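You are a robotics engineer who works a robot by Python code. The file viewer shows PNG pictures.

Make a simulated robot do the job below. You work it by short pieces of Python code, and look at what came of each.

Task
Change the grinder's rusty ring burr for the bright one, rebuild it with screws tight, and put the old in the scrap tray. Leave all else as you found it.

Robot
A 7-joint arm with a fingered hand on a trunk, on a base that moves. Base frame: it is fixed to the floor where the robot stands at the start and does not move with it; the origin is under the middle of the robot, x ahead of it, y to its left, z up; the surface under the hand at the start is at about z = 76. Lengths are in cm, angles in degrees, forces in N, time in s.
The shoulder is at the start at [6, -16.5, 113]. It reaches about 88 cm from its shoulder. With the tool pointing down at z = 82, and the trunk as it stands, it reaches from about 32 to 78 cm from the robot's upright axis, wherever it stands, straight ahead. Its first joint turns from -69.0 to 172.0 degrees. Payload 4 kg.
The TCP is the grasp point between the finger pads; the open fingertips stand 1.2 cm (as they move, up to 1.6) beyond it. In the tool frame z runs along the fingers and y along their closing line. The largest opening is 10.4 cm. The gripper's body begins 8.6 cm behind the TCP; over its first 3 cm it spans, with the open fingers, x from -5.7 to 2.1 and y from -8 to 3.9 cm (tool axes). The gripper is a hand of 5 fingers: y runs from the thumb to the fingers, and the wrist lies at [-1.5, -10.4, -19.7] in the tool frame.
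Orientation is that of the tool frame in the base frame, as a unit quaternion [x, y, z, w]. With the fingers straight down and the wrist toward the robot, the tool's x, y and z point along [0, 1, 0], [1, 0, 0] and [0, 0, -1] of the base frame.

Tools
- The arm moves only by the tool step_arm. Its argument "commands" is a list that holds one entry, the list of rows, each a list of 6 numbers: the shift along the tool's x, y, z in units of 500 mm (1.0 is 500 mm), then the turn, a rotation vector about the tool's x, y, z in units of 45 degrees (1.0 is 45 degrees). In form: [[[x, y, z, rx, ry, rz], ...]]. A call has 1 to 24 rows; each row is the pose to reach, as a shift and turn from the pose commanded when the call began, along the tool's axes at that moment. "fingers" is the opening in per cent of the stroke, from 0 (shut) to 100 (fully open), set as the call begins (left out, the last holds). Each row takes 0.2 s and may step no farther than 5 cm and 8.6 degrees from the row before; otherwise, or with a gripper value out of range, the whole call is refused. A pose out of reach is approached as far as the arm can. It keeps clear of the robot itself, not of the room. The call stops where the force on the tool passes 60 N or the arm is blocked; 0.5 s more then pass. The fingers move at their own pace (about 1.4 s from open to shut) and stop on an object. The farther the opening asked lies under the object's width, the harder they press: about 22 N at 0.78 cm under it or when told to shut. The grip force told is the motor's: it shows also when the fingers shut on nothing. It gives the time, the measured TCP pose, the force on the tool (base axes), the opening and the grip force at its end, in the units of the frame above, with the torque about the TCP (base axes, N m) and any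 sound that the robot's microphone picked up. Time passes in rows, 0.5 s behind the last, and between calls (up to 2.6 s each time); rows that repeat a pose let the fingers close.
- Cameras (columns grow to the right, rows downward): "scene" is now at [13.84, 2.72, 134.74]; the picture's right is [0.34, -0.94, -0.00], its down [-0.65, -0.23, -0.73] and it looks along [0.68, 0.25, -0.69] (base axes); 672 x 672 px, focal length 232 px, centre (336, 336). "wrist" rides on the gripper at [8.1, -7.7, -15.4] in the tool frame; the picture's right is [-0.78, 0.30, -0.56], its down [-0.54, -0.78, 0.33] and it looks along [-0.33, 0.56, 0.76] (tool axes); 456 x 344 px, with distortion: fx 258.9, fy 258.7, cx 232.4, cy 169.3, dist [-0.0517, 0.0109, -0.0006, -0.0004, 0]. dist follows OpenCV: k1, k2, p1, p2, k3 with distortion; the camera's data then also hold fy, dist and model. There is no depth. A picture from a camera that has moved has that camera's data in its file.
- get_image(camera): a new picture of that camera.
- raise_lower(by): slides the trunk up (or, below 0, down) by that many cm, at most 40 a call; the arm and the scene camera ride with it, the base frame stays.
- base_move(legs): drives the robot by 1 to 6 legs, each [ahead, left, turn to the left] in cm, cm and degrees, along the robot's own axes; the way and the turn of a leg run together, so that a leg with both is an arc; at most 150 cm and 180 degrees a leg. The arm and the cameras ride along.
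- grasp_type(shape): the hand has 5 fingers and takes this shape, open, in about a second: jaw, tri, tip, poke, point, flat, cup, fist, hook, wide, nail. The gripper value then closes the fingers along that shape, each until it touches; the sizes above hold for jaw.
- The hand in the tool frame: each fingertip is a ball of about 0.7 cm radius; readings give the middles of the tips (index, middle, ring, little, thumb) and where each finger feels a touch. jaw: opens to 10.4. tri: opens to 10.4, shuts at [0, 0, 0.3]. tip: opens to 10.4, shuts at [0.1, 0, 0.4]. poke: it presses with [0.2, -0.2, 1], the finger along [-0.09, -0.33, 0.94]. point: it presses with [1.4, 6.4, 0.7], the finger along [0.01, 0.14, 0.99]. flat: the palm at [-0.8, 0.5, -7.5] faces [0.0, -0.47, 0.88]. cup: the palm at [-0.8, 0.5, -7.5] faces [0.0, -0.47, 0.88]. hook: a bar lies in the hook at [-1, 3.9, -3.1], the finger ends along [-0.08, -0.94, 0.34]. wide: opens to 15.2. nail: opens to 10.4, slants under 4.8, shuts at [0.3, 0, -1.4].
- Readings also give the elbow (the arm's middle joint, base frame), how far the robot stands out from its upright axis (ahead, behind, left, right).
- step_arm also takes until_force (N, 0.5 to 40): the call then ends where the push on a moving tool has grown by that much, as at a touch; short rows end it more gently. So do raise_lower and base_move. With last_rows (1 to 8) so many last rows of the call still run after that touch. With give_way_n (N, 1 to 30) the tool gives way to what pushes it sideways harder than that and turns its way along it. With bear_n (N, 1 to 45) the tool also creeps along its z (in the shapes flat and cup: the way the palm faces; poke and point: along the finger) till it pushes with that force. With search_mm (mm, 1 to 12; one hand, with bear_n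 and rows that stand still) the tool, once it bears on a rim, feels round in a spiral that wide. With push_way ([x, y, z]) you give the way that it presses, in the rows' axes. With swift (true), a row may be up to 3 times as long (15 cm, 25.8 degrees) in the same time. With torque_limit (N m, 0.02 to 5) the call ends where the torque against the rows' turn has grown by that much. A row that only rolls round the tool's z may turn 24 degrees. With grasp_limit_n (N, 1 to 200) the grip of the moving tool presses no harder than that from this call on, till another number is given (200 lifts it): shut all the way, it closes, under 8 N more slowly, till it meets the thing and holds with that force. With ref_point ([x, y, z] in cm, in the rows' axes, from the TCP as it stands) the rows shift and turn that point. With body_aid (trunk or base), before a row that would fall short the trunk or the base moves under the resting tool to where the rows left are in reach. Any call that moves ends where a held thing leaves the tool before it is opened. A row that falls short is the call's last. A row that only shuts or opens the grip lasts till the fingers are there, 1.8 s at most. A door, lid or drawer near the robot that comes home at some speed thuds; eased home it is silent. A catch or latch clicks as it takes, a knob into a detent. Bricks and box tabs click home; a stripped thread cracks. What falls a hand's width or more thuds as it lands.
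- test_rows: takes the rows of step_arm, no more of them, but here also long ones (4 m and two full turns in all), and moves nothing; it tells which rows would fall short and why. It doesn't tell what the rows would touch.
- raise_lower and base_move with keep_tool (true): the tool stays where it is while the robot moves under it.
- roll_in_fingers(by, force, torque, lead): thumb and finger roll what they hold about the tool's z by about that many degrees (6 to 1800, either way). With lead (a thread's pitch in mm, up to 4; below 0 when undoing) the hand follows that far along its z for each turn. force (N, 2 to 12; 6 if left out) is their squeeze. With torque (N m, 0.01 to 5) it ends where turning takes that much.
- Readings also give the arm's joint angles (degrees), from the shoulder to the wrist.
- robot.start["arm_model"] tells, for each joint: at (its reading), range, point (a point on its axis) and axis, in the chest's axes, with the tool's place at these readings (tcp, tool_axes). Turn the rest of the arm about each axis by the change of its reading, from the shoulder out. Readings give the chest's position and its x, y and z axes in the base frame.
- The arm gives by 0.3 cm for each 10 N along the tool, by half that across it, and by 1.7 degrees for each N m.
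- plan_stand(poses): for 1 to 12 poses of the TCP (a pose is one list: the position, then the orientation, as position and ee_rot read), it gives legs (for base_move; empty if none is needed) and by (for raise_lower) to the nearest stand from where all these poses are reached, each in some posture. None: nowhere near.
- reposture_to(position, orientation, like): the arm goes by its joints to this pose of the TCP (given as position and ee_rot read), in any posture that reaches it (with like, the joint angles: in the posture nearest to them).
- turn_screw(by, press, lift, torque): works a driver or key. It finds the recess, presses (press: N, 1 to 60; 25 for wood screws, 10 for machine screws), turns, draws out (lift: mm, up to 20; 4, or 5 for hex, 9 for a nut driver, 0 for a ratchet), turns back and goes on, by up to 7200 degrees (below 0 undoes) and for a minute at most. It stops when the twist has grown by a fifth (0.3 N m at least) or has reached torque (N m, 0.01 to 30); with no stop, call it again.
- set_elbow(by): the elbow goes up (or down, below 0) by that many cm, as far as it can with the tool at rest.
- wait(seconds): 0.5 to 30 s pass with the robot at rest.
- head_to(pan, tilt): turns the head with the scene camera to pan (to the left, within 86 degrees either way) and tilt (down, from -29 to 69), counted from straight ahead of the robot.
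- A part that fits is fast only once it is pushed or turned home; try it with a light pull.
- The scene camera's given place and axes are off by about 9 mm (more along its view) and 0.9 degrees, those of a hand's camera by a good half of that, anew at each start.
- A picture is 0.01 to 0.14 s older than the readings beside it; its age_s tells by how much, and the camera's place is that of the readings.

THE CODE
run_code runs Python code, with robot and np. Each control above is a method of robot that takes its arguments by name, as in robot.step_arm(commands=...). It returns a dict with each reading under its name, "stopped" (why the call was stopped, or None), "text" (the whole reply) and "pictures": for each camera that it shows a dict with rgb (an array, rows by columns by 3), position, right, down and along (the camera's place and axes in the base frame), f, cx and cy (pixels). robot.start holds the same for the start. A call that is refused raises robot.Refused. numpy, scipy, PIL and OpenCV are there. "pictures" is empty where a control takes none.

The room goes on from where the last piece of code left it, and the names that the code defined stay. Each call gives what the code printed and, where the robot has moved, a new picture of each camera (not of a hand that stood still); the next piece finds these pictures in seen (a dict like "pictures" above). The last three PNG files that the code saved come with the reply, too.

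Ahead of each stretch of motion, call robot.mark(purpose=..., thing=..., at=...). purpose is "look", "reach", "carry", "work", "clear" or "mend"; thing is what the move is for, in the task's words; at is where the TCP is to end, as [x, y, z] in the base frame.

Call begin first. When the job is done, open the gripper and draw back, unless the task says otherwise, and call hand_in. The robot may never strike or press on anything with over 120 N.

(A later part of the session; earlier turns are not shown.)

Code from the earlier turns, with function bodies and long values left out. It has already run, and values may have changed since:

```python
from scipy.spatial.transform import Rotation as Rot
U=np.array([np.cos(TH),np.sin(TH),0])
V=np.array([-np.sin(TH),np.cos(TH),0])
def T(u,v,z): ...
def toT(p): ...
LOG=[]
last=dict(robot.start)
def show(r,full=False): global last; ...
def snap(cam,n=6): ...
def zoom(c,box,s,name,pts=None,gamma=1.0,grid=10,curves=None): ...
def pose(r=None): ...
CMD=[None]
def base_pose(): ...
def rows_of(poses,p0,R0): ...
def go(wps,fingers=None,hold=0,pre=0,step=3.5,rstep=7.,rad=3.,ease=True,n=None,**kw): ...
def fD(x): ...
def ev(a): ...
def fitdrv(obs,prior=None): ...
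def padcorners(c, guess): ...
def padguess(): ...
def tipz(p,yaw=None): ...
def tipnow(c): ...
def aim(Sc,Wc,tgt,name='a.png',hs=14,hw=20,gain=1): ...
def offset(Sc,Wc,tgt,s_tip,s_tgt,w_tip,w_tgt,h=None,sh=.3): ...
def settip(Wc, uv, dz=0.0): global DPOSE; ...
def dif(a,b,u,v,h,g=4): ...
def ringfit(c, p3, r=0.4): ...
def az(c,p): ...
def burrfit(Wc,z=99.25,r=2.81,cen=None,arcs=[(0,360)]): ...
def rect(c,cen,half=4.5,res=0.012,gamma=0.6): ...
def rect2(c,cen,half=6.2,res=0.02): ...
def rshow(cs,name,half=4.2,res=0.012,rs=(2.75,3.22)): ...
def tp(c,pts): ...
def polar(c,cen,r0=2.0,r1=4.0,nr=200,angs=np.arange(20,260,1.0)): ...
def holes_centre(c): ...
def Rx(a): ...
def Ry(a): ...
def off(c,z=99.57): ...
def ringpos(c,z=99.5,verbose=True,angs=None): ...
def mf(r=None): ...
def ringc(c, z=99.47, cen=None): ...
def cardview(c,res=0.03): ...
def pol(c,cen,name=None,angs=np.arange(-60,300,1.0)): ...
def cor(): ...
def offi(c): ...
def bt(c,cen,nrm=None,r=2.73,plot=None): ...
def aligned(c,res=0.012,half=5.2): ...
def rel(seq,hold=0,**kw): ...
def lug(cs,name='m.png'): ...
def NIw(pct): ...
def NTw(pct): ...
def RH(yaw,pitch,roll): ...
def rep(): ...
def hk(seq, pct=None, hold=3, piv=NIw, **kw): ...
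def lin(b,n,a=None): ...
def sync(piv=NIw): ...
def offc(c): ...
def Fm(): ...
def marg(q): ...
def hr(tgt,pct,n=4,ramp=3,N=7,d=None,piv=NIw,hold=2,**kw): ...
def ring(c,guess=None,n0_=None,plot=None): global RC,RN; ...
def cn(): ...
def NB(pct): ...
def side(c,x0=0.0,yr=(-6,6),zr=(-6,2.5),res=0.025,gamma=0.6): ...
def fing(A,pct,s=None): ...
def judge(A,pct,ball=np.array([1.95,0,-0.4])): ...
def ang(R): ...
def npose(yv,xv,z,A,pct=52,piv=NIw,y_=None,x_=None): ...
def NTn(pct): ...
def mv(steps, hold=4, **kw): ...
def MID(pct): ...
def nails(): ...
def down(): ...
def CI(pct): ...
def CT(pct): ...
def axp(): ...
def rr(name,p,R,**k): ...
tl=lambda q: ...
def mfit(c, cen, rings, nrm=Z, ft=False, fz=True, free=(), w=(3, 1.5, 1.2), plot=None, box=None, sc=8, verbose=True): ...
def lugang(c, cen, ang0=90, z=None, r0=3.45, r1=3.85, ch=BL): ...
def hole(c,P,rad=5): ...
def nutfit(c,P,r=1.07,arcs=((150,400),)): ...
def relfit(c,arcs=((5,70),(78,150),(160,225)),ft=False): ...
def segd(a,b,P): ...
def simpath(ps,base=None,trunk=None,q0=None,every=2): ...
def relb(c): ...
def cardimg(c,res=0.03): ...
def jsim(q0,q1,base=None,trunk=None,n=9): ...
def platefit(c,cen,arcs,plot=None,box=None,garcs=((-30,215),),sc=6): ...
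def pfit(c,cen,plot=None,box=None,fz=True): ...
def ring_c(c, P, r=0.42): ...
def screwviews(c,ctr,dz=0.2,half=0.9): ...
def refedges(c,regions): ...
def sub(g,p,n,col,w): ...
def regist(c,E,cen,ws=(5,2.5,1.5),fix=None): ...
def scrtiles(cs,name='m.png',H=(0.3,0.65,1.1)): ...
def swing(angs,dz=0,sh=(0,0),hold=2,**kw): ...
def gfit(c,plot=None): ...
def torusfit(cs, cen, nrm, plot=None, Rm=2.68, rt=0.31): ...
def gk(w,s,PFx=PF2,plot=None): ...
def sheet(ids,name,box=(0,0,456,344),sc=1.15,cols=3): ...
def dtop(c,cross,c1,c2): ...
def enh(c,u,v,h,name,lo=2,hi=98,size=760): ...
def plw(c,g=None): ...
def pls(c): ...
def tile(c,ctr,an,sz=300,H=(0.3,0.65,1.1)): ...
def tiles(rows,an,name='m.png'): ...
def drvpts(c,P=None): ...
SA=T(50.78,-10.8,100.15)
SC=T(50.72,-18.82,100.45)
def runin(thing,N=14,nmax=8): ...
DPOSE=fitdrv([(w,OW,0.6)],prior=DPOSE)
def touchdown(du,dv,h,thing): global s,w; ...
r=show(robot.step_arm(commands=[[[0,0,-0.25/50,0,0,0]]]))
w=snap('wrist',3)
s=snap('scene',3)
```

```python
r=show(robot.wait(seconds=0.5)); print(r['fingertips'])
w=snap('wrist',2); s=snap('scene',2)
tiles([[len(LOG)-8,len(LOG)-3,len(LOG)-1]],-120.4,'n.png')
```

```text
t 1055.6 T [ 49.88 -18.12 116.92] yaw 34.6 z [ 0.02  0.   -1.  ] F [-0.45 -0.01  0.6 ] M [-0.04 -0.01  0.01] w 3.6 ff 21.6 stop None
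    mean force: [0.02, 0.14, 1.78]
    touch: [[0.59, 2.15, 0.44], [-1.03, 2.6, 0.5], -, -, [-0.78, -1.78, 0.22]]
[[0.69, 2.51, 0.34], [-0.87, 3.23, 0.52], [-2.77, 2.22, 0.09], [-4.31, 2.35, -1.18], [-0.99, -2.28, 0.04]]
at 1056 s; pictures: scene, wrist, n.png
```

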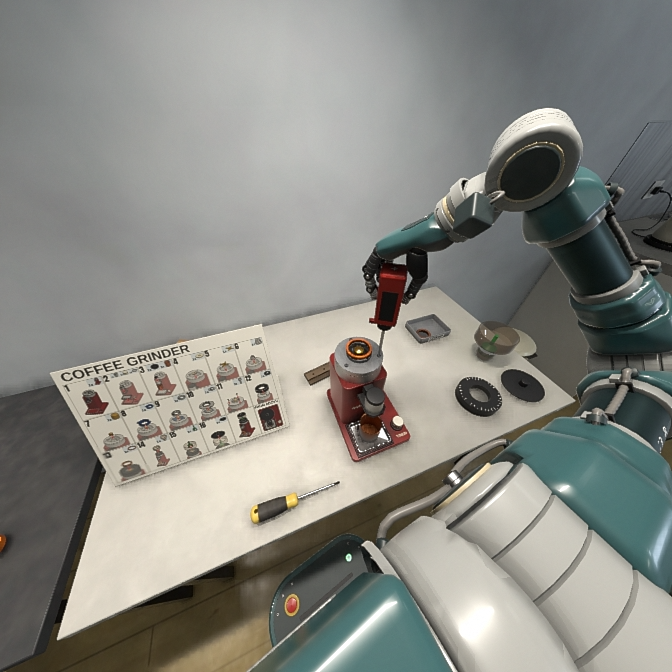

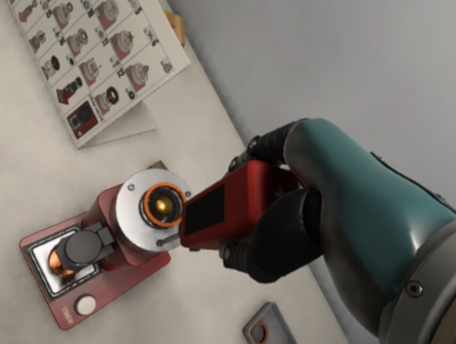

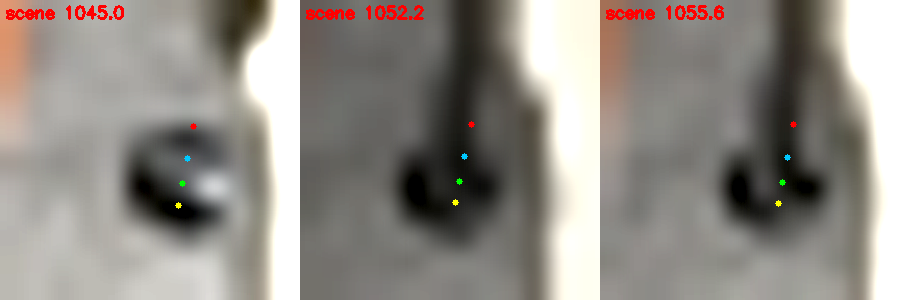

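```python
robot.mark(purpose='work',thing='plate screw C (tighten)',at=[float(a) for a in np.array(last['position'])-[0,0,0.3]])
r=show(robot.step_arm(commands=[[[0,0,0,0,0,0]]*8],bear_n=12.5)); print(r['fingertips'])
r=show(robot.step_arm(commands=[[[0,0,-0.3/50,0,0,0]]])); CMD[0]=None; print(r['fingertips'])
w=snap('wrist',2); s=snap('scene',2)
zoom(w,(145,160,295,260),7,'m.png',pts=list(drvpts(w).values()),gamma=0.5)
tiles([[len(LOG)-10,len(LOG)-3,len(LOG)-1]],-120.4,'n.png')
```

```text
t 1057.4 T [ 49.96 -18.14 116.83] yaw 35.2 z [ 0.02  0.   -1.  ] F [0.11 0.94 8.9 ] M [ 0.03 -0.04  0.1 ] w 3.45 ff 21.9 stop None
    mean force: [-0.22, 0.45, 7.42]
    touch: [[0.6, 2.14, 0.42], [-1.05, 2.87, 0.48], -, -, [-1.11, -1.76, 0.03]]
    joints allow a turn about the tool's z of: [170.0, -170.0]
[[0.79, 2.38, 0.33], [-0.77, 3.25, 0.47], [-2.77, 2.22, 0.09], [-4.31, 2.35, -1.18], [-1.26, -2.18, 0.02]]
t 1058.1 T [ 49.95 -17.98 116.86] yaw 35.0 z [ 0.01 -0.   -1.  ] F [-0.48  1.33  3.3 ] M [0.01 0.02 0.33] w 3.51 ff 22.0 stop None
    touch: [[0.56, 2.19, 0.41], [-1.01, 2.77, 0.44], -, -, [-0.69, -1.87, 0.19]]
    joints allow a turn about the tool's z of: [170.0, -170.0]
[[0.81, 2.58, 0.37], [-0.86, 3.19, 0.55], [-2.77, 2.22, 0.09], [-4.31, 2.35, -1.18], [-0.91, -2.29, 0.22]]
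at 1058 s; pictures: scene, wrist, m.png, n.png
```

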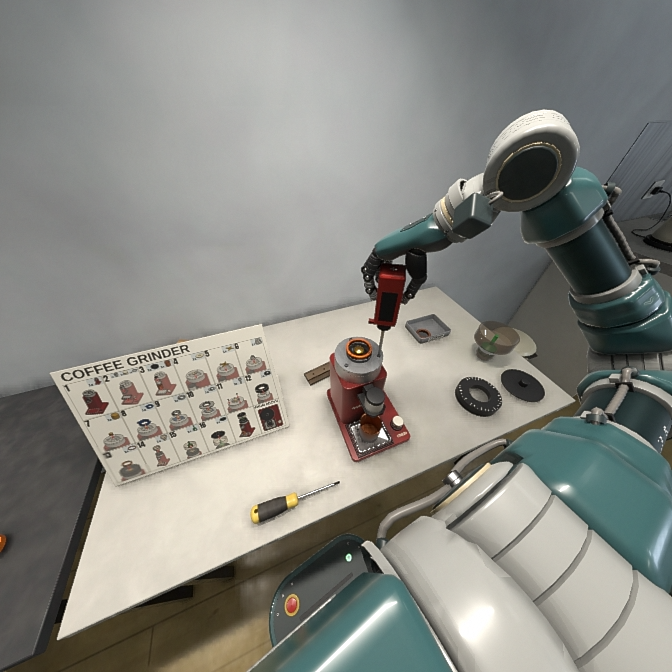

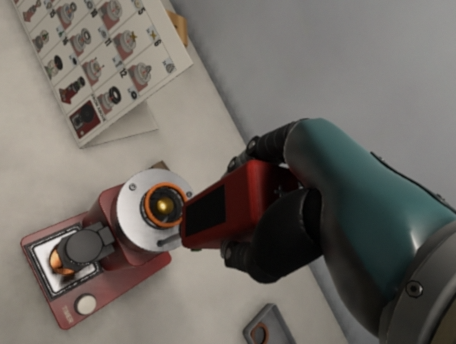

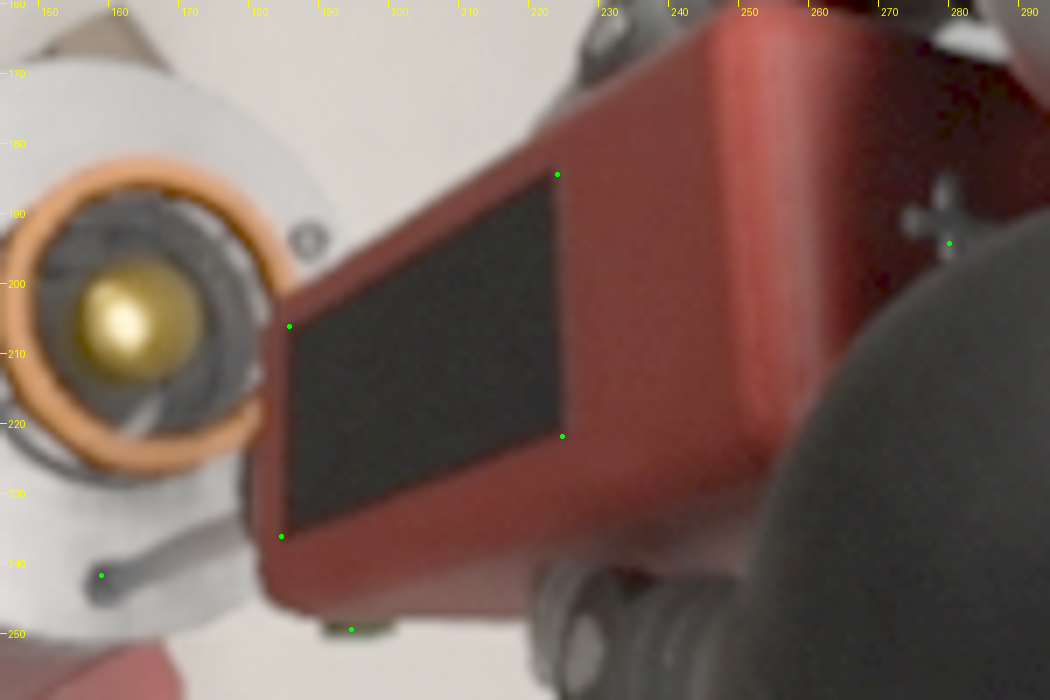

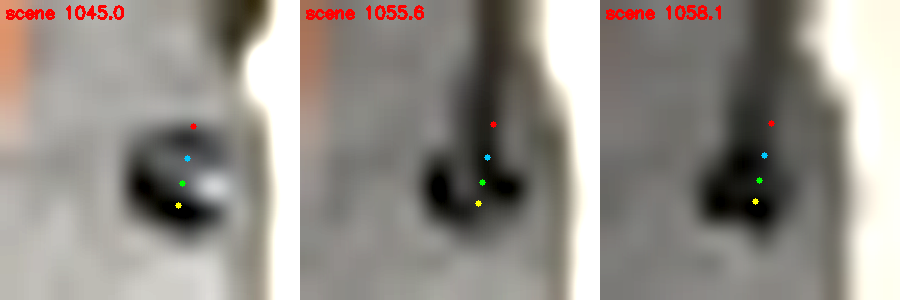

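```python
def firm(thing,N=17,nw=2):
    robot.mark(purpose='work',thing=thing,at=[float(a) for a in np.array(last['position'])-[0,0,0.2]])
    r=show(robot.step_arm(commands=[[[0,0,0,0,0,0]]*5],bear_n=N)); print(r['fingertips'])
    for k in range(nw):
        if r['gripper_width']>4.1 or r['fingertips'][4][0]<-1.7: break
        r=show(robot.wait(seconds=0.5)); print(r['fingertips'])
    r=show(robot.step_arm(commands=[[[0,0,-0.5/50,0,0,0]]])); CMD[0]=None; print(r['fingertips'])
firm('plate screw C (tighten)')
w=snap('wrist',2); s=snap('scene',2)
zoom(w,(145,160,295,260),7,'m.png',pts=list(drvpts(w).values()),gamma=0.5)
```

```text
t 1059.9 T [ 49.84 -18.14 116.66] yaw 34.8 z [ 0.02 -0.   -1.  ] F [ 0.02  0.98 12.5 ] M [-0.06  0.06  0.23] w 3.64 ff 21.9 stop None
    mean force: [-0.83, 0.16, 11.34]
    touch: [[0.64, 2.19, 0.33], [-1.07, 2.65, 0.41], -, -, [-0.59, -1.86, 0.22]]
    joints allow a turn about the tool's z of: [170.0, -180.0]
[[0.63, 2.56, 0.36], [-0.85, 3.11, 0.5], [-2.77, 2.22, 0.09], [-4.31, 2.35, -1.18], [-0.73, -2.27, 0.18]]
t 1060.8 T [ 49.98 -18.08 116.7 ] yaw 35.2 z [ 0.02 -0.   -1.  ] F [-1.65 -0.22 16.4 ] M [-0.1  -0.13  0.46] w 3.59 ff 22.1 stop None
    mean force: [-0.89, -0.02, 11.16]
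    touch: [[0.63, 2.08, 0.33], [-1.04, 2.95, 0.56], -, -, [-1.26, -1.8, 0.13]]
[[0.65, 2.43, 0.3], [-0.92, 3.23, 0.42], [-2.77, 2.22, 0.09], [-4.31, 2.35, -1.18], [-1.44, -2.16, 0.03]]
t 1061.7 T [ 49.93 -17.93 116.63] yaw 35.2 z [ 0.01 -0.   -1.  ] F [-0.07  1.03  8.  ] M [ 0.06 -0.08  0.5 ] w 3.54 ff 22.5 stop None
    mean force: [-0.89, 0.55, 10.03]
    touch: [[0.6, 2.06, 0.22], [-0.99, 2.98, 0.54], -, -, [-1.41, -1.76, -0.09]]
[[0.65, 2.43, 0.3], [-0.92, 3.23, 0.42], [-2.77, 2.22, 0.09], [-4.31, 2.35, -1.18], [-1.61, -2.2, -0.01]]
t 1062.6 T [ 49.85 -18.17 116.67] yaw 35.2 z [ 0.01 -0.   -1.  ] F [-0.48 -0.32  1.4 ] M [-0.02  0.03  0.11] w 3.53 ff 21.9 stop None
    touch: [[0.42, 2.07, 0.43], [-1.13, 2.84, 0.51], -, -, [-0.9, -1.83, 0.09]]
    joints allow a turn about the tool's z of: [170.0, -170.0]
[[0.67, 2.53, 0.4], [-0.93, 3.17, 0.48], [-2.77, 2.22, 0.09], [-4.31, 2.35, -1.18], [-1.09, -2.31, 0.07]]
at 1063 s; pictures: scene, wrist, m.png
```

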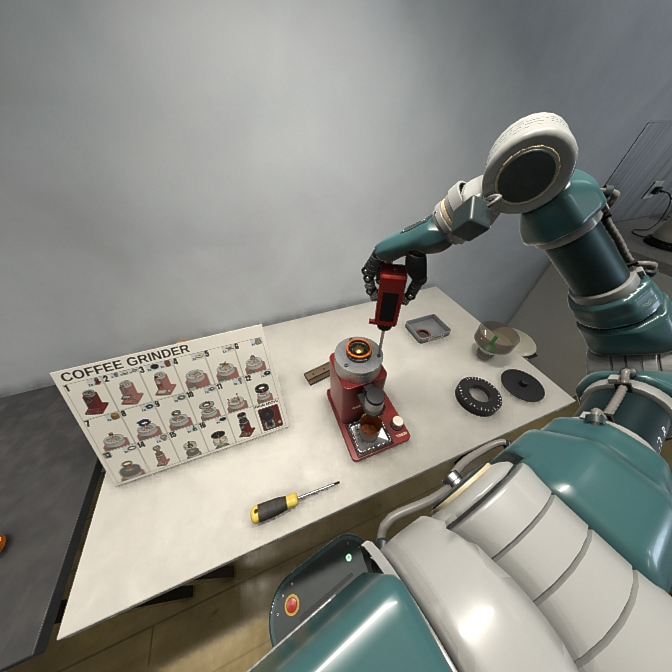

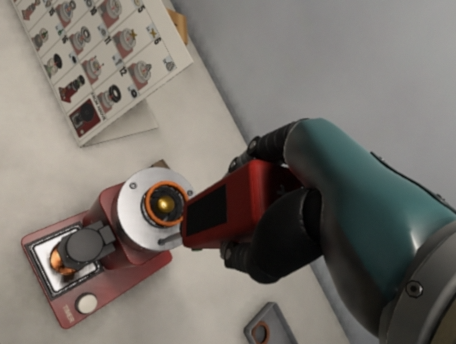

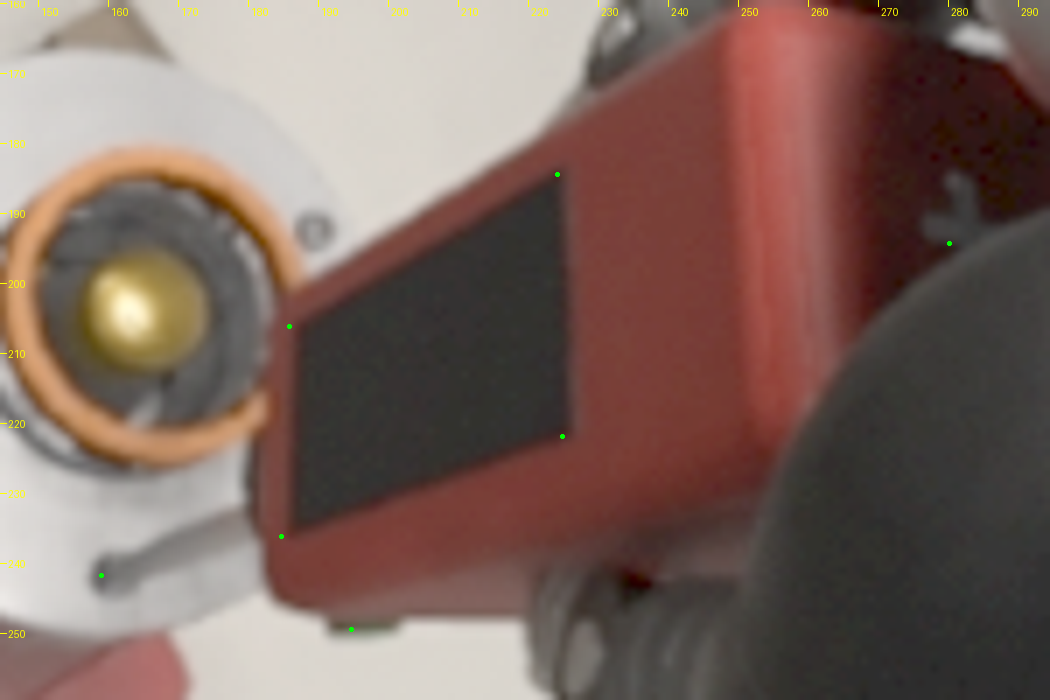

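```python
OW={'p1':(225.5,183.6),'p2':(226,221.6),'p3':(186,235.6),'p4':(186.8,206),'x':(282,191.5),'t':(159.5,241.2)}
DPOSE=fitdrv([(w,OW,0.6)],prior=DPOSE)
print('tip',toT(tipnow(w)))
p0,R0=base_pose()
tw=-np.degrees(Rot.from_matrix(DPOSE[1]).as_rotvec()[2])
pa,Ra=tipz(T(50.3,-18.6,102.8),33+tw)
pb,Rb=tipz(T(50.3,-11.0,102.8),19+tw)
pc,Rc=tipz(SA+[0,0,0.7],17+tw)
print(toT(pc),ang(Rc))
robot.mark(purpose='reach',thing='plate screw A',at=[float(a) for a in pc])
go([(p0+[0,0,1.5],R0),(pa,Ra),(pb,Rb),(pc,Rc)],step=1.5,rad=0.8,hold=1)
w=snap('wrist',6); s=snap('scene',6)
aim(s,w,SA); print(last['fingertips'])
zoom(w,(145,160,295,260),9,'m.png',pts=list(drvpts(w).values()),gamma=0.5)
```

```text
driver top [-0.36  0.52 -5.24] rot [  1.09  -0.72 -23.28] tip [-0.72  0.17 16.83] rms 0.72
tip [ 50.6  -18.69  99.85]
[ 50.23 -10.5  117.69] [16.99 -0.91 -0.92]
t 1065.1 T [ 50.45 -10.51 117.65] yaw 16.8 z [ 0.01  0.02 -1.  ] F [ 0.13  0.05 -3.9 ] M [0.03 0.01 0.01] w 3.47 ff 22.0 stop None
    touch: [[0.52, 2.14, 0.4], [-1.08, 2.79, 0.48], -, -, [-1.12, -1.8, 0.19]]
    joints allow a turn about the tool's z of: [130.0, -200.0]
tip [ 50.94 -10.82 100.81] target [ 50.78 -10.8  100.15]
[[345.7, 361.9], [345.9, 364.3]]
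[[159.7, 241.3], [157.0, 242.5]]
[[0.67, 2.53, 0.4], [-0.83, 3.17, 0.51], [-2.77, 2.22, 0.09], [-4.31, 2.35, -1.18], [-1.4, -2.15, 0.09]]
at 1065 s; pictures: scene, wrist, a.png, m.png
```

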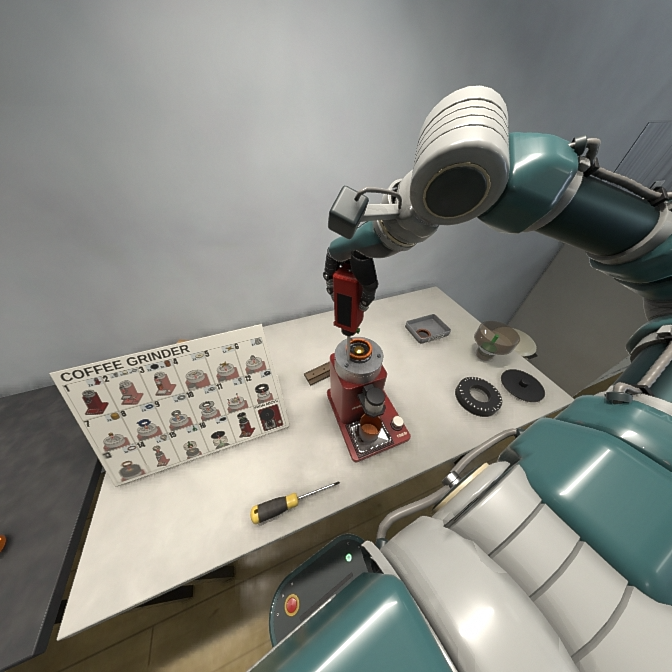

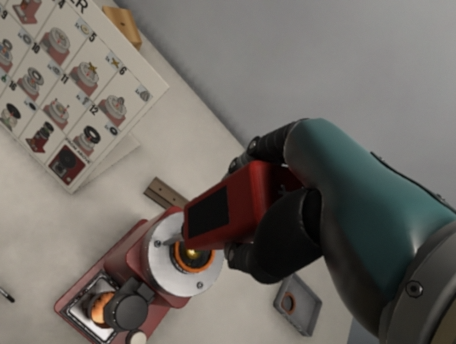

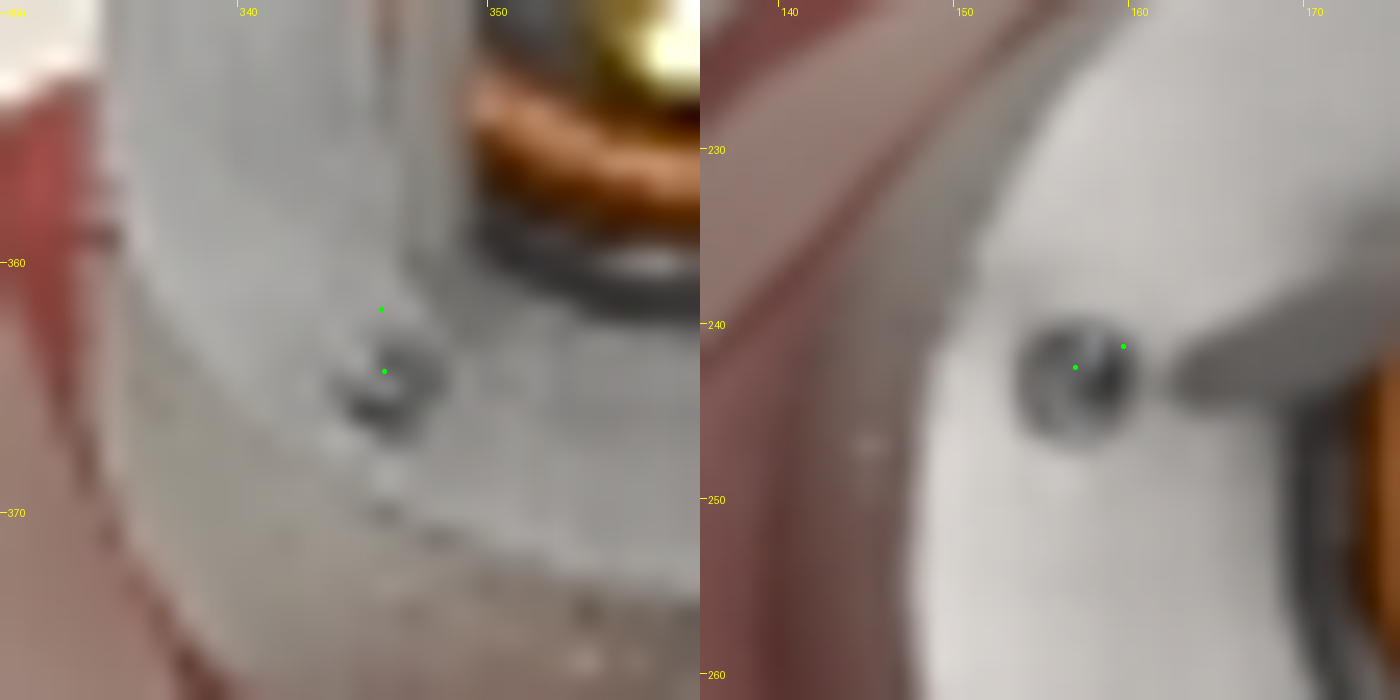

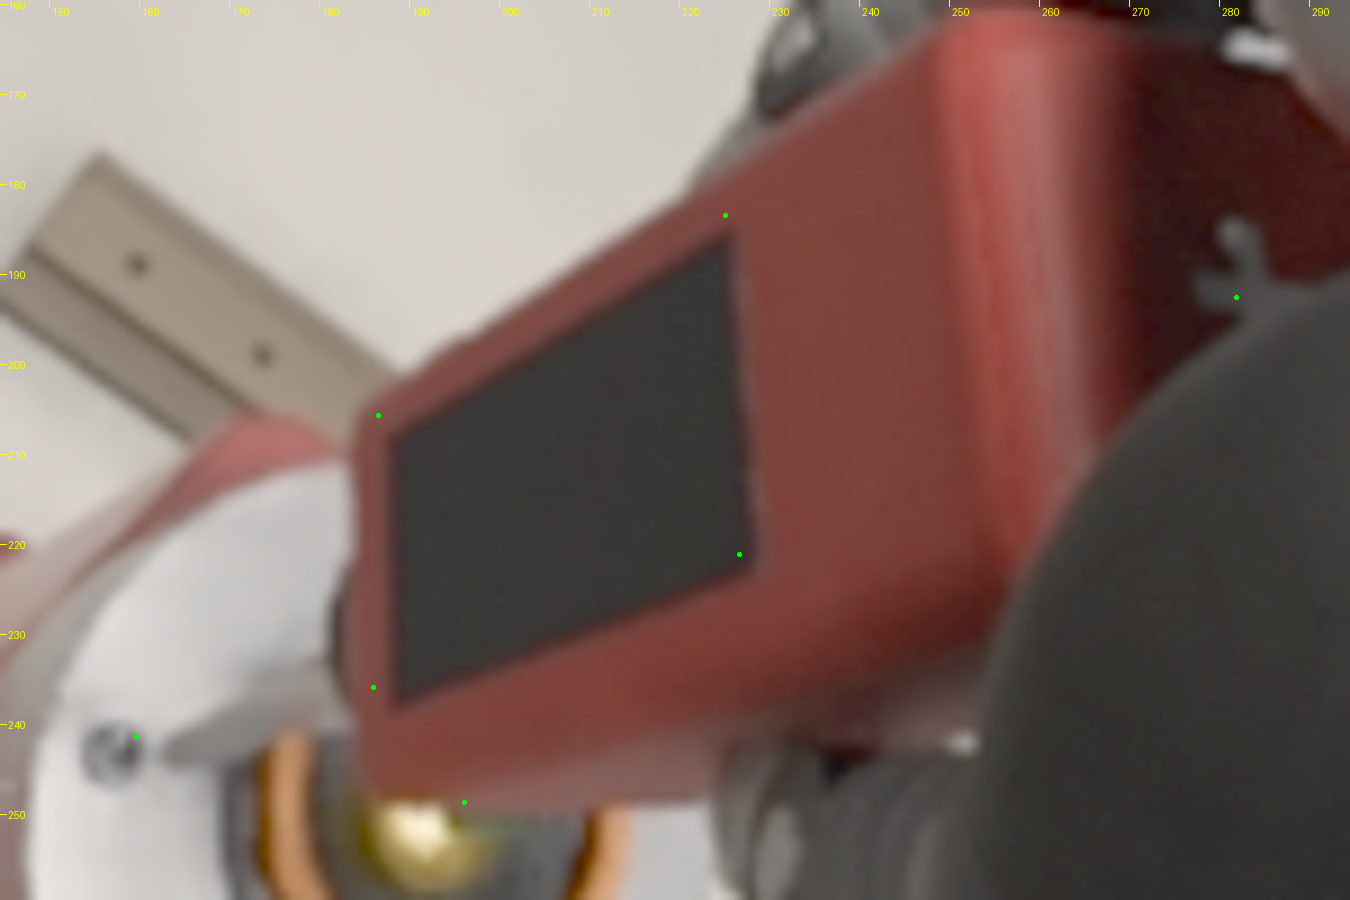

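```python
OW={'p1':(226,185.1),'p2':(228.5,222.8),'p3':(188.2,238.4),'p4':(187.8,208.2),'x':(283.5,192),'t':(162.6,243.3)}
DPOSE=fitdrv([(w,OW,0.6)],prior=DPOSE)
settip(w,(162.6,243.3))
t,R=DPOSE; print('driver axis in table',toT(w['R']@R[:,2]))
print('tip',toT(tipnow(w)))
x=offset(s,w,SA,(347.6,361.5),(346.1,364.7),(162.6,243.3),(157.3,243.3),h=0.7,sh=.2)
touchdown(-x[0],-x[1],x[2],'plate screw A')
aim(s,w,SA); print(last['fingertips'])
```

```text
driver top [-0.34  0.48 -5.4 ] rot [  1.57  -1.76 -25.15] tip [-1.13  0.04 16.66] rms 0.37
tip in hand [-1.13  0.07 16.66]
driver axis in table [ 0.   -0.02 -1.  ]
tip [ 50.96 -11.24 100.97]
tip - target [ 0.25 -0.41  0.67] res [-0.3 -0.2  0.   0.2 -0.1]
t 1067.6 T [ 50.35 -10.03 116.82] yaw 16.8 z [ 0.01  0.02 -1.  ] F [-1.04  0.38 -1.8 ] M [0.   0.   0.02] w 3.47 ff 22.7 stop stopped in row 10: the force on the tool changed by as much as was asked; the commanded pose now lies on the row's line, as far along as the tool got
    touch: [[0.5, 2.11, 0.42], [-1.08, 2.73, 0.56], -, -, [-1.21, -1.82, 0.12]]
    joints allow a turn about the tool's z of: [130.0, -210.0]
    stopped in row 10: the force on the tool changed by as much as was asked; the commanded pose now lies on the row's line, as far along as the tool got
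tip [ 50.87 -10.77 100.14] target [ 50.78 -10.8  100.15]
[[345.6, 364.1], [345.9, 364.3]]
[[162.6, 243.3], [162.7, 243.4]]
[[0.72, 2.38, 0.43], [-0.83, 3.17, 0.51], [-2.77, 2.22, 0.09], [-4.31, 2.35, -1.18], [-1.4, -2.15, 0.09]]
at 1068 s; pictures: scene, wrist, a.png
```

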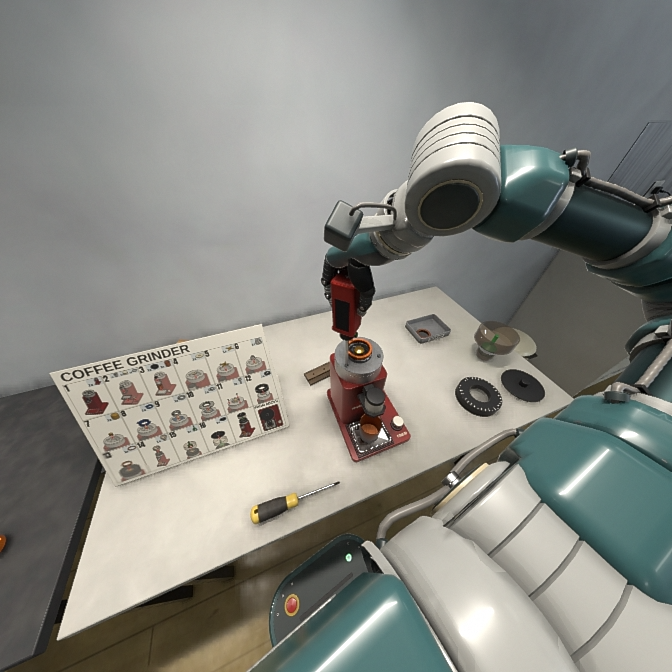

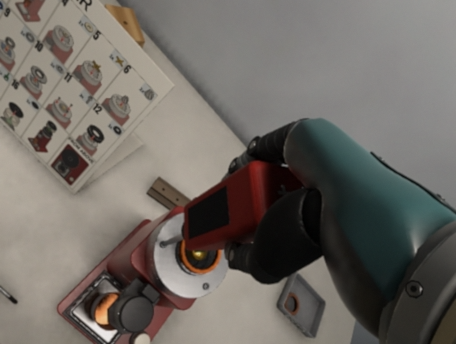

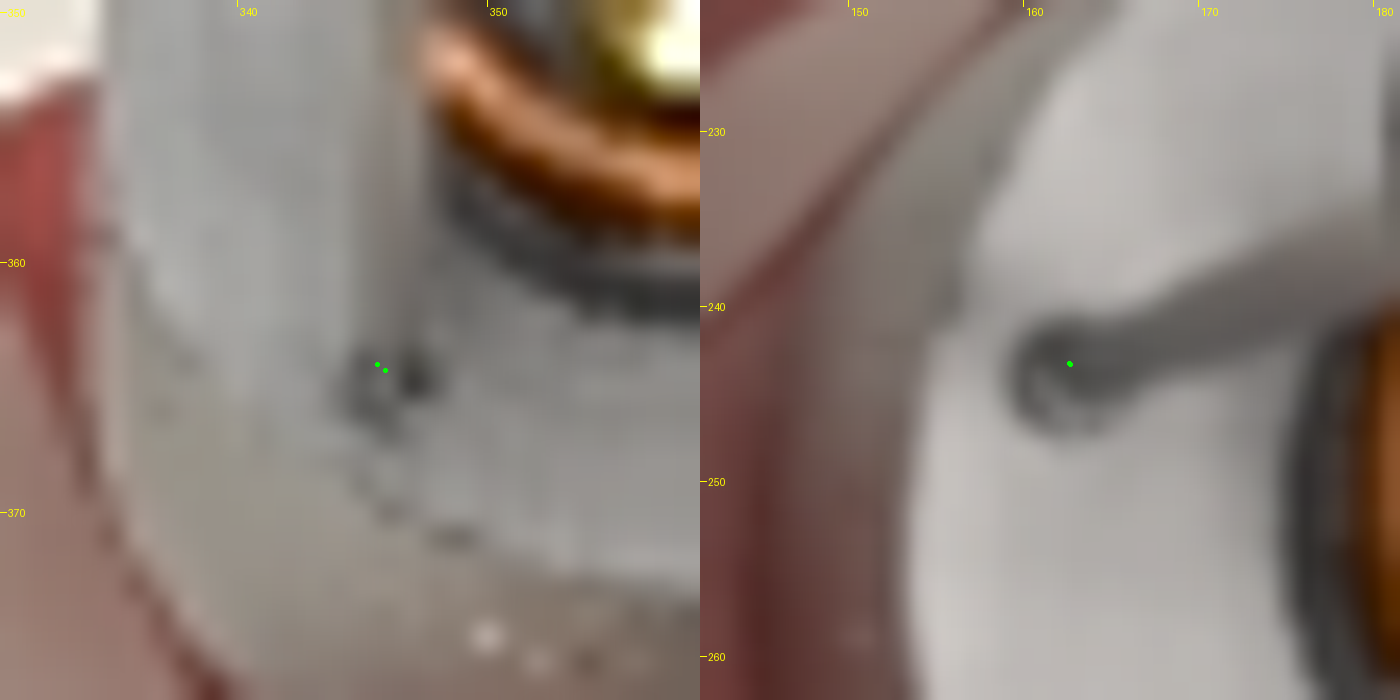

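```python
firm('plate screw A (tighten)',N=17,nw=2)
w=snap('wrist',2); s=snap('scene',2)
zoom(w,(145,160,295,260),7,'m.png',pts=list(drvpts(w).values()),gamma=0.5)
```

```text
t 1069.1 T [ 50.09  -9.91 116.66] yaw 17.2 z [ 0.02  0.02 -1.  ] F [-1.3   0.28 12.  ] M [-0.13  0.03  0.05] w 3.55 ff 22.0 stop None
    mean force: [-0.4, 0.07, 9.31]
    touch: [[0.49, 2.06, 0.31], [-1.18, 2.82, 0.49], -, -, [-1.03, -1.79, 0.05]]
    joints allow a turn about the tool's z of: [130.0, -210.0]
[[0.72, 2.38, 0.43], [-0.96, 3.28, 0.52], [-2.77, 2.22, 0.09], [-4.31, 2.35, -1.18], [-1.21, -2.11, 0.05]]
t 1070.0 T [ 50.26  -9.91 116.36] yaw 17.0 z [ 0.02  0.02 -1.  ] F [-1.93  0.14  9.7 ] M [ 0.08 -0.19 -0.04] w 3.46 ff 22.5 stop None
    mean force: [-0.29, 0.34, 10.06]
    touch: [[0.52, 1.83, 0.29], [-1.05, 2.84, 0.48], -, -, [-1.82, -1.69, 0.04]]
[[0.78, 2.21, 0.31], [-1.13, 3.29, 0.48], [-2.77, 2.22, 0.09], [-4.31, 2.35, -1.18], [-2.05, -2.11, -0.12]]
t 1071.0 T [ 50.12 -10.   116.43] yaw 16.9 z [ 0.01  0.02 -1.  ] F [ 0.41 -0.3   3.4 ] M [-0.02 -0.06  0.04] w 3.46 ff 22.3 stop None
    touch: [[0.49, 1.87, 0.32], [-0.9, 2.81, 0.56], -, -, [-1.75, -1.71, -0.11]]
    joints allow a turn about the tool's z of: [130.0, -210.0]
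[[0.78, 2.21, 0.31], [-0.98, 3.31, 0.46], [-2.77, 2.22, 0.09], [-4.31, 2.35, -1.18], [-2.0, -2.09, -0.15]]
at 1072 s; pictures: scene, wrist, m.png
```

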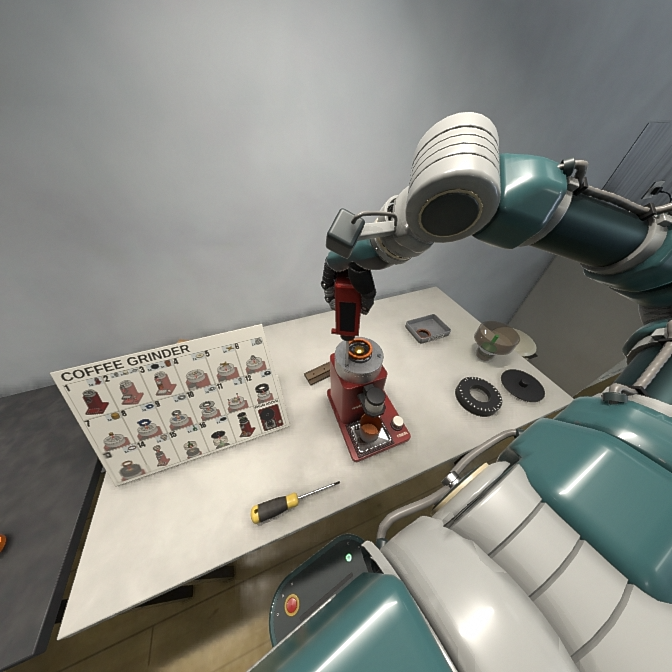

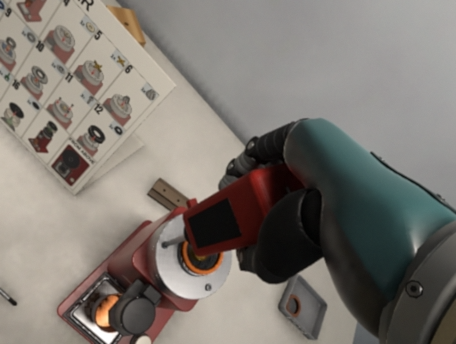

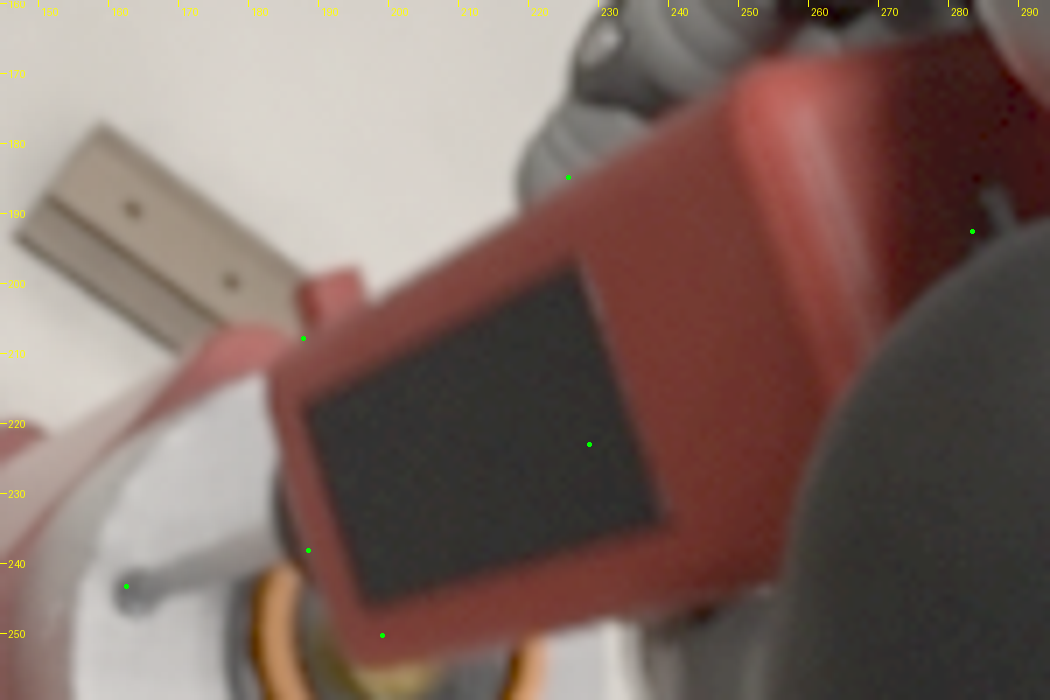

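```python
OW={'p1':(226.8,196),'p2':(239.8,233.8),'p3':(197,245.8),'p4':(187.8,218),'t':(163.7,244.2)}
pr=(DPOSE[0],Rot.from_rotvec([0,0,np.radians(-17)]).as_matrix()@DPOSE[1])
DPOSE=fitdrv([(w,OW,0.6)],prior=pr)
t,R=DPOSE; print('axis in table',toT(w['R']@R[:,2]),'axis at grip',t+R[:,2]*(0.3-t[2]), 'tip',toT(tipnow(w)))
zoom(s,(315,255,400,390),8,'n.png',gamma=0.7)
```

```text
driver top [-0.69  0.53 -5.37] rot [  1.82  -1.1  -42.84] tip [-1.33  0.05 16.69] rms 0.69
axis in table [-0.   -0.01 -1.  ] axis at grip [-0.85  0.41  0.3 ] tip [ 50.73 -10.91  99.72]
at 1072 s; pictures: n.png
```

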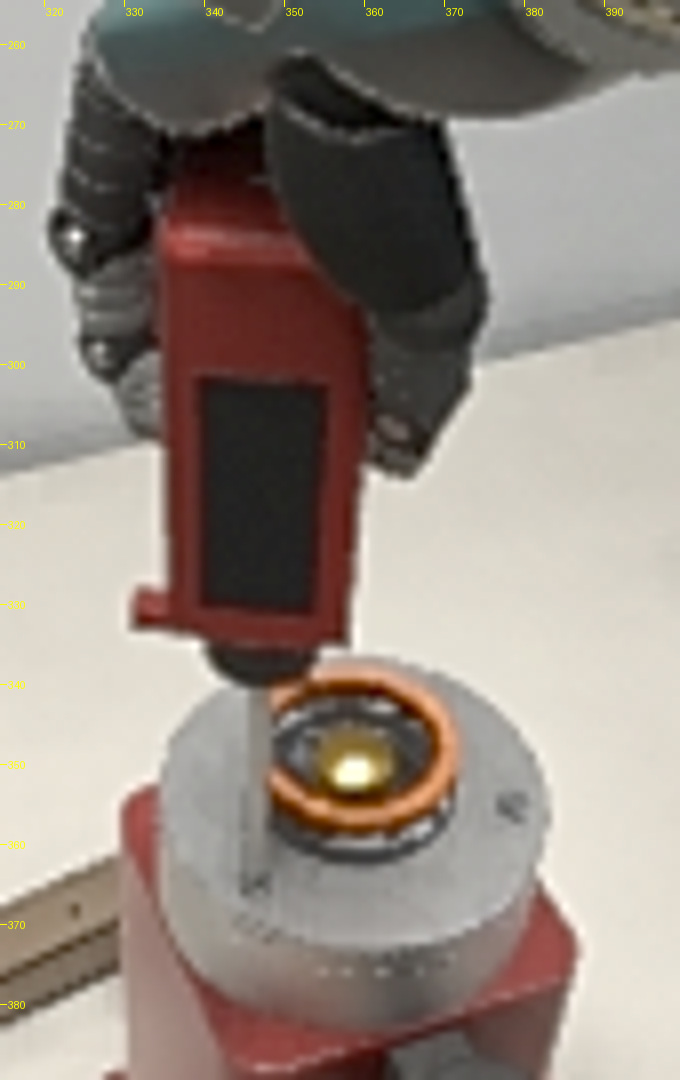

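```python
def about(p0,R0,c,deg):
    Q=Rot.from_rotvec([0,0,np.radians(deg)]).as_matrix(); return (c+Q@(p0-c),Q@R0)
p0,R0=pose()
t,R=DPOSE; c=p0+R0@(t+R[:,2]*(0.3-t[2]))
ps=[about(p0,R0,c,a) for a in np.arange(1,9)*3.75]
robot.mark(purpose='mend',thing='electric driver (square the grip)',at=[float(a) for a in ps[-1][0]])
r=show(robot.step_arm(commands=[rows_of(ps,p0,R0)],bear_n=5,torque_limit=0.2)); CMD[0]=None; print(r['fingertips'])
w=snap('wrist',2); s=snap('scene',2)
zoom(w,(145,160,295,260),7,'m.png',pts=list(drvpts(w).values()),gamma=0.5)
```

```text
t 1074.0 T [ 49.9  -10.37 116.38] yaw 46.7 z [ 0.    0.03 -1.  ] F [0.24 1.44 1.  ] M [ 0.26 -0.05  0.12] w 3.26 ff 21.8 stop None
    touch: [[0.52, 1.91, 0.36], [-0.82, 2.86, 0.46], -, -, [-1.99, -1.61, -0.14]]
    joints allow a turn about the tool's z of: [160.0, -180.0]
[[0.86, 2.15, 0.32], [-0.78, 3.38, 0.57], [-2.77, 2.22, 0.09], [-4.31, 2.35, -1.18], [-2.31, -1.89, -0.18]]
at 1074 s; pictures: scene, wrist, m.png
```

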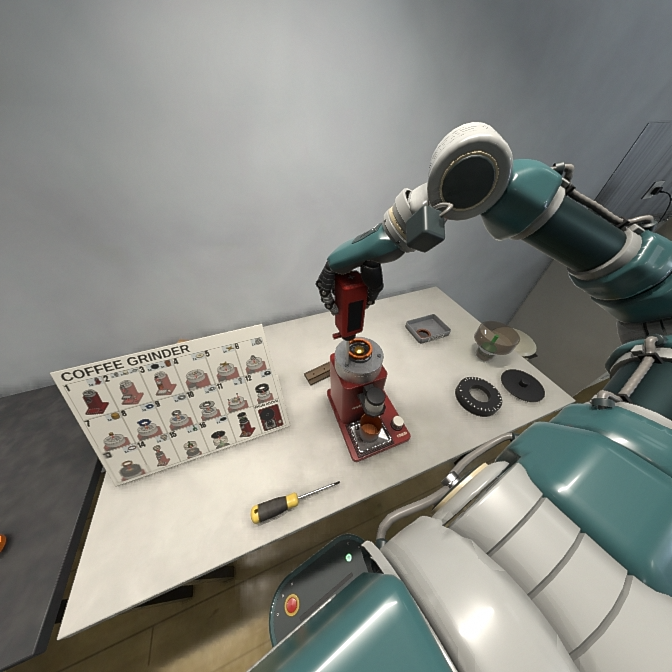

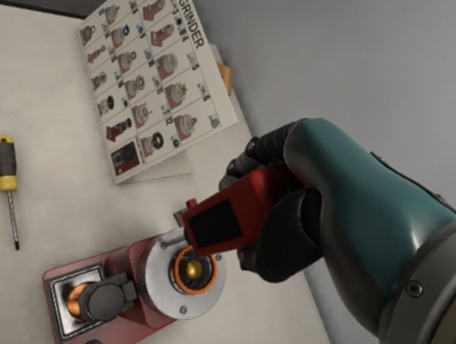

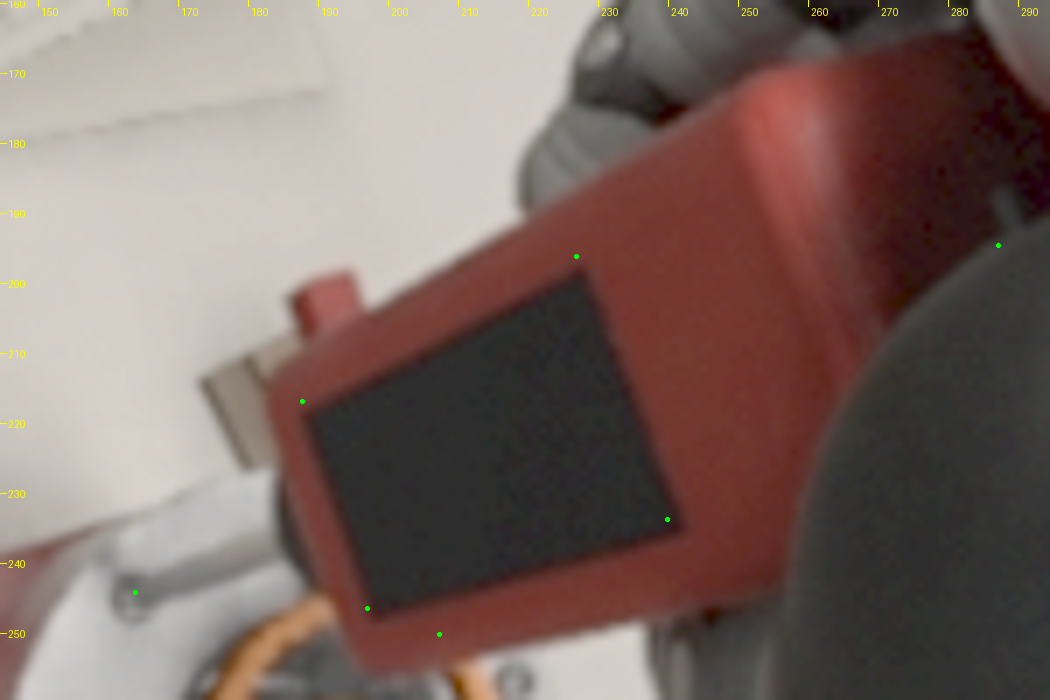

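```python
r=show(robot.step_arm(commands=[[[0,0,-0.1/50,0,0,0]]*5],fingers=0,grasp_limit_n=8)); CMD[0]=None; print(r['fingertips'])
w=snap('wrist',2); s=snap('scene',2)
zoom(w,(145,160,295,260),7,'m.png',pts=list(drvpts(w).values()),gamma=0.5)
```

```text
t 1075.5 T [ 50.03 -10.49 116.35] yaw 46.9 z [ 0.01  0.02 -1.  ] F [ 1.22 -0.47  0.3 ] M [ 0.06 -0.18  0.27] w 3.46 ff 8.2 stop None
    mean force: [0.44, 0.57, 0.7]
    touch: [[0.32, 1.96, 0.27], [-1.03, 2.77, 0.5], -, -, [-1.51, -1.88, -0.05]]
    joints allow a turn about the tool's z of: [160.0, -180.0]
[[0.71, 2.26, 0.38], [-1.03, 3.18, 0.46], [-2.77, 2.22, 0.09], [-4.31, 2.35, -1.18], [-1.88, -2.37, -0.01]]
at 1075 s; pictures: scene, wrist, m.png
```

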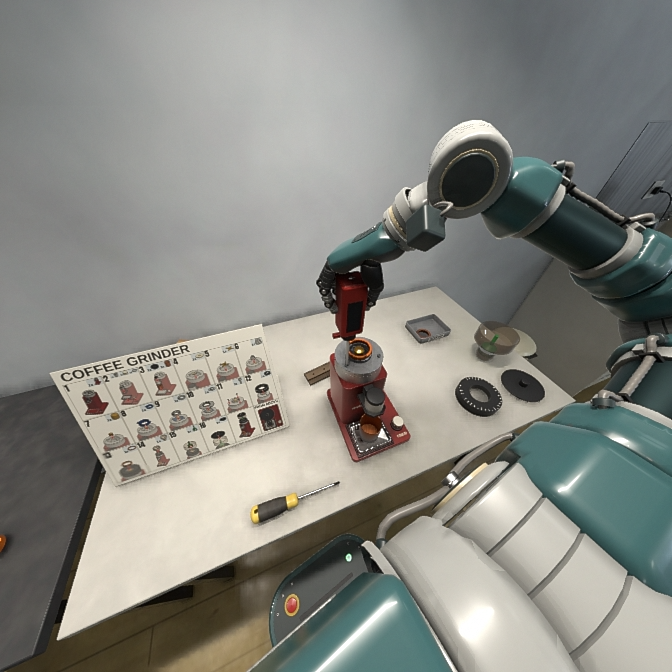

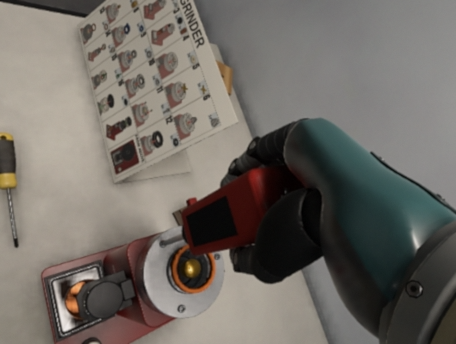

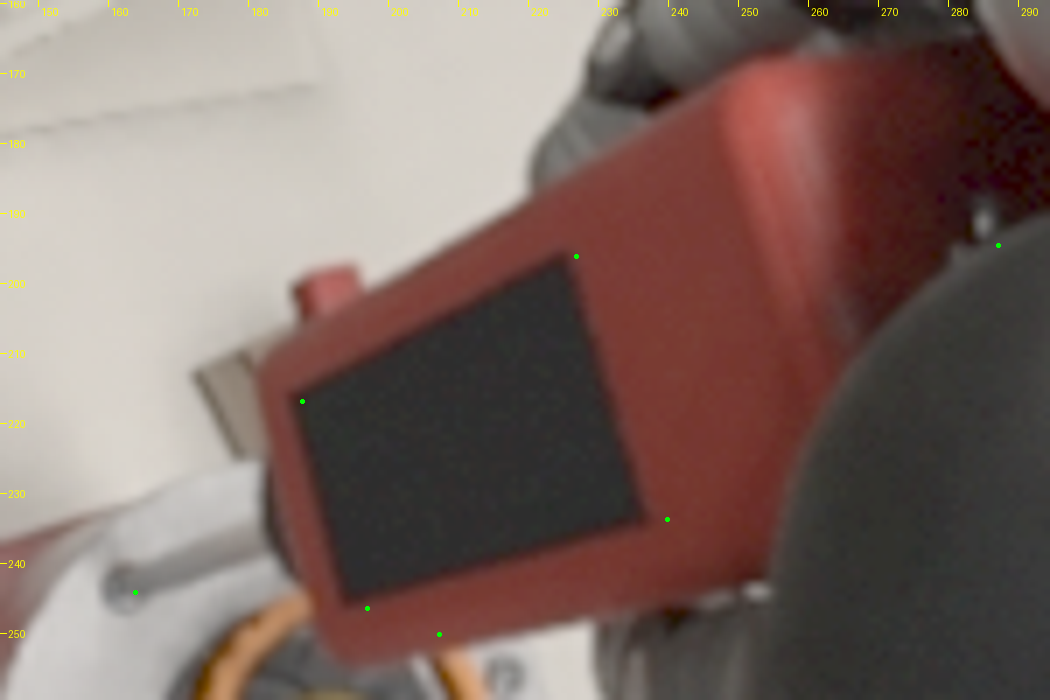

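```python
p0,R0=pose()
t,R=DPOSE; c=p0+R0@(t+R[:,2]*(0.3-t[2]))
ps=[about(p0,R0,c,a) for a in np.arange(1,8)*4.]
robot.mark(purpose='mend',thing='electric driver (square the grip)',at=[float(a) for a in ps[-1][0]])
r=show(robot.step_arm(commands=[rows_of(ps,p0,R0)],bear_n=2.0)); CMD[0]=None; print(r['fingertips'],r['joint angles'])
w=snap('wrist',2); s=snap('scene',2)
zoom(w,(145,160,295,260),7,'m.png',pts=list(drvpts(w).values()),gamma=0.5)
```

```text
t 1077.4 T [ 49.78 -11.02 116.6 ] yaw 74.6 z [-0.01  0.03 -1.  ] F [ 0.34 -1.16 -0.8 ] M [-0.08 -0.01 -0.01] w 3.6 ff 7.6 stop None
    touch: [[0.45, 2.02, 0.37], [-0.87, 2.62, 0.45], -, -, [-0.73, -1.95, 0.21]]
    joints allow a turn about the tool's z of: [190.0, -150.0]
[[0.58, 2.51, 0.37], [-1.06, 3.0, 0.5], [-2.77, 2.22, 0.09], [-4.31, 2.35, -1.18], [-0.95, -2.42, 0.17]] [-10.8, 99.4, 38.1, 117.8, 130.7, -75.7, -28.3]
at 1077 s; pictures: scene, wrist, m.png
```

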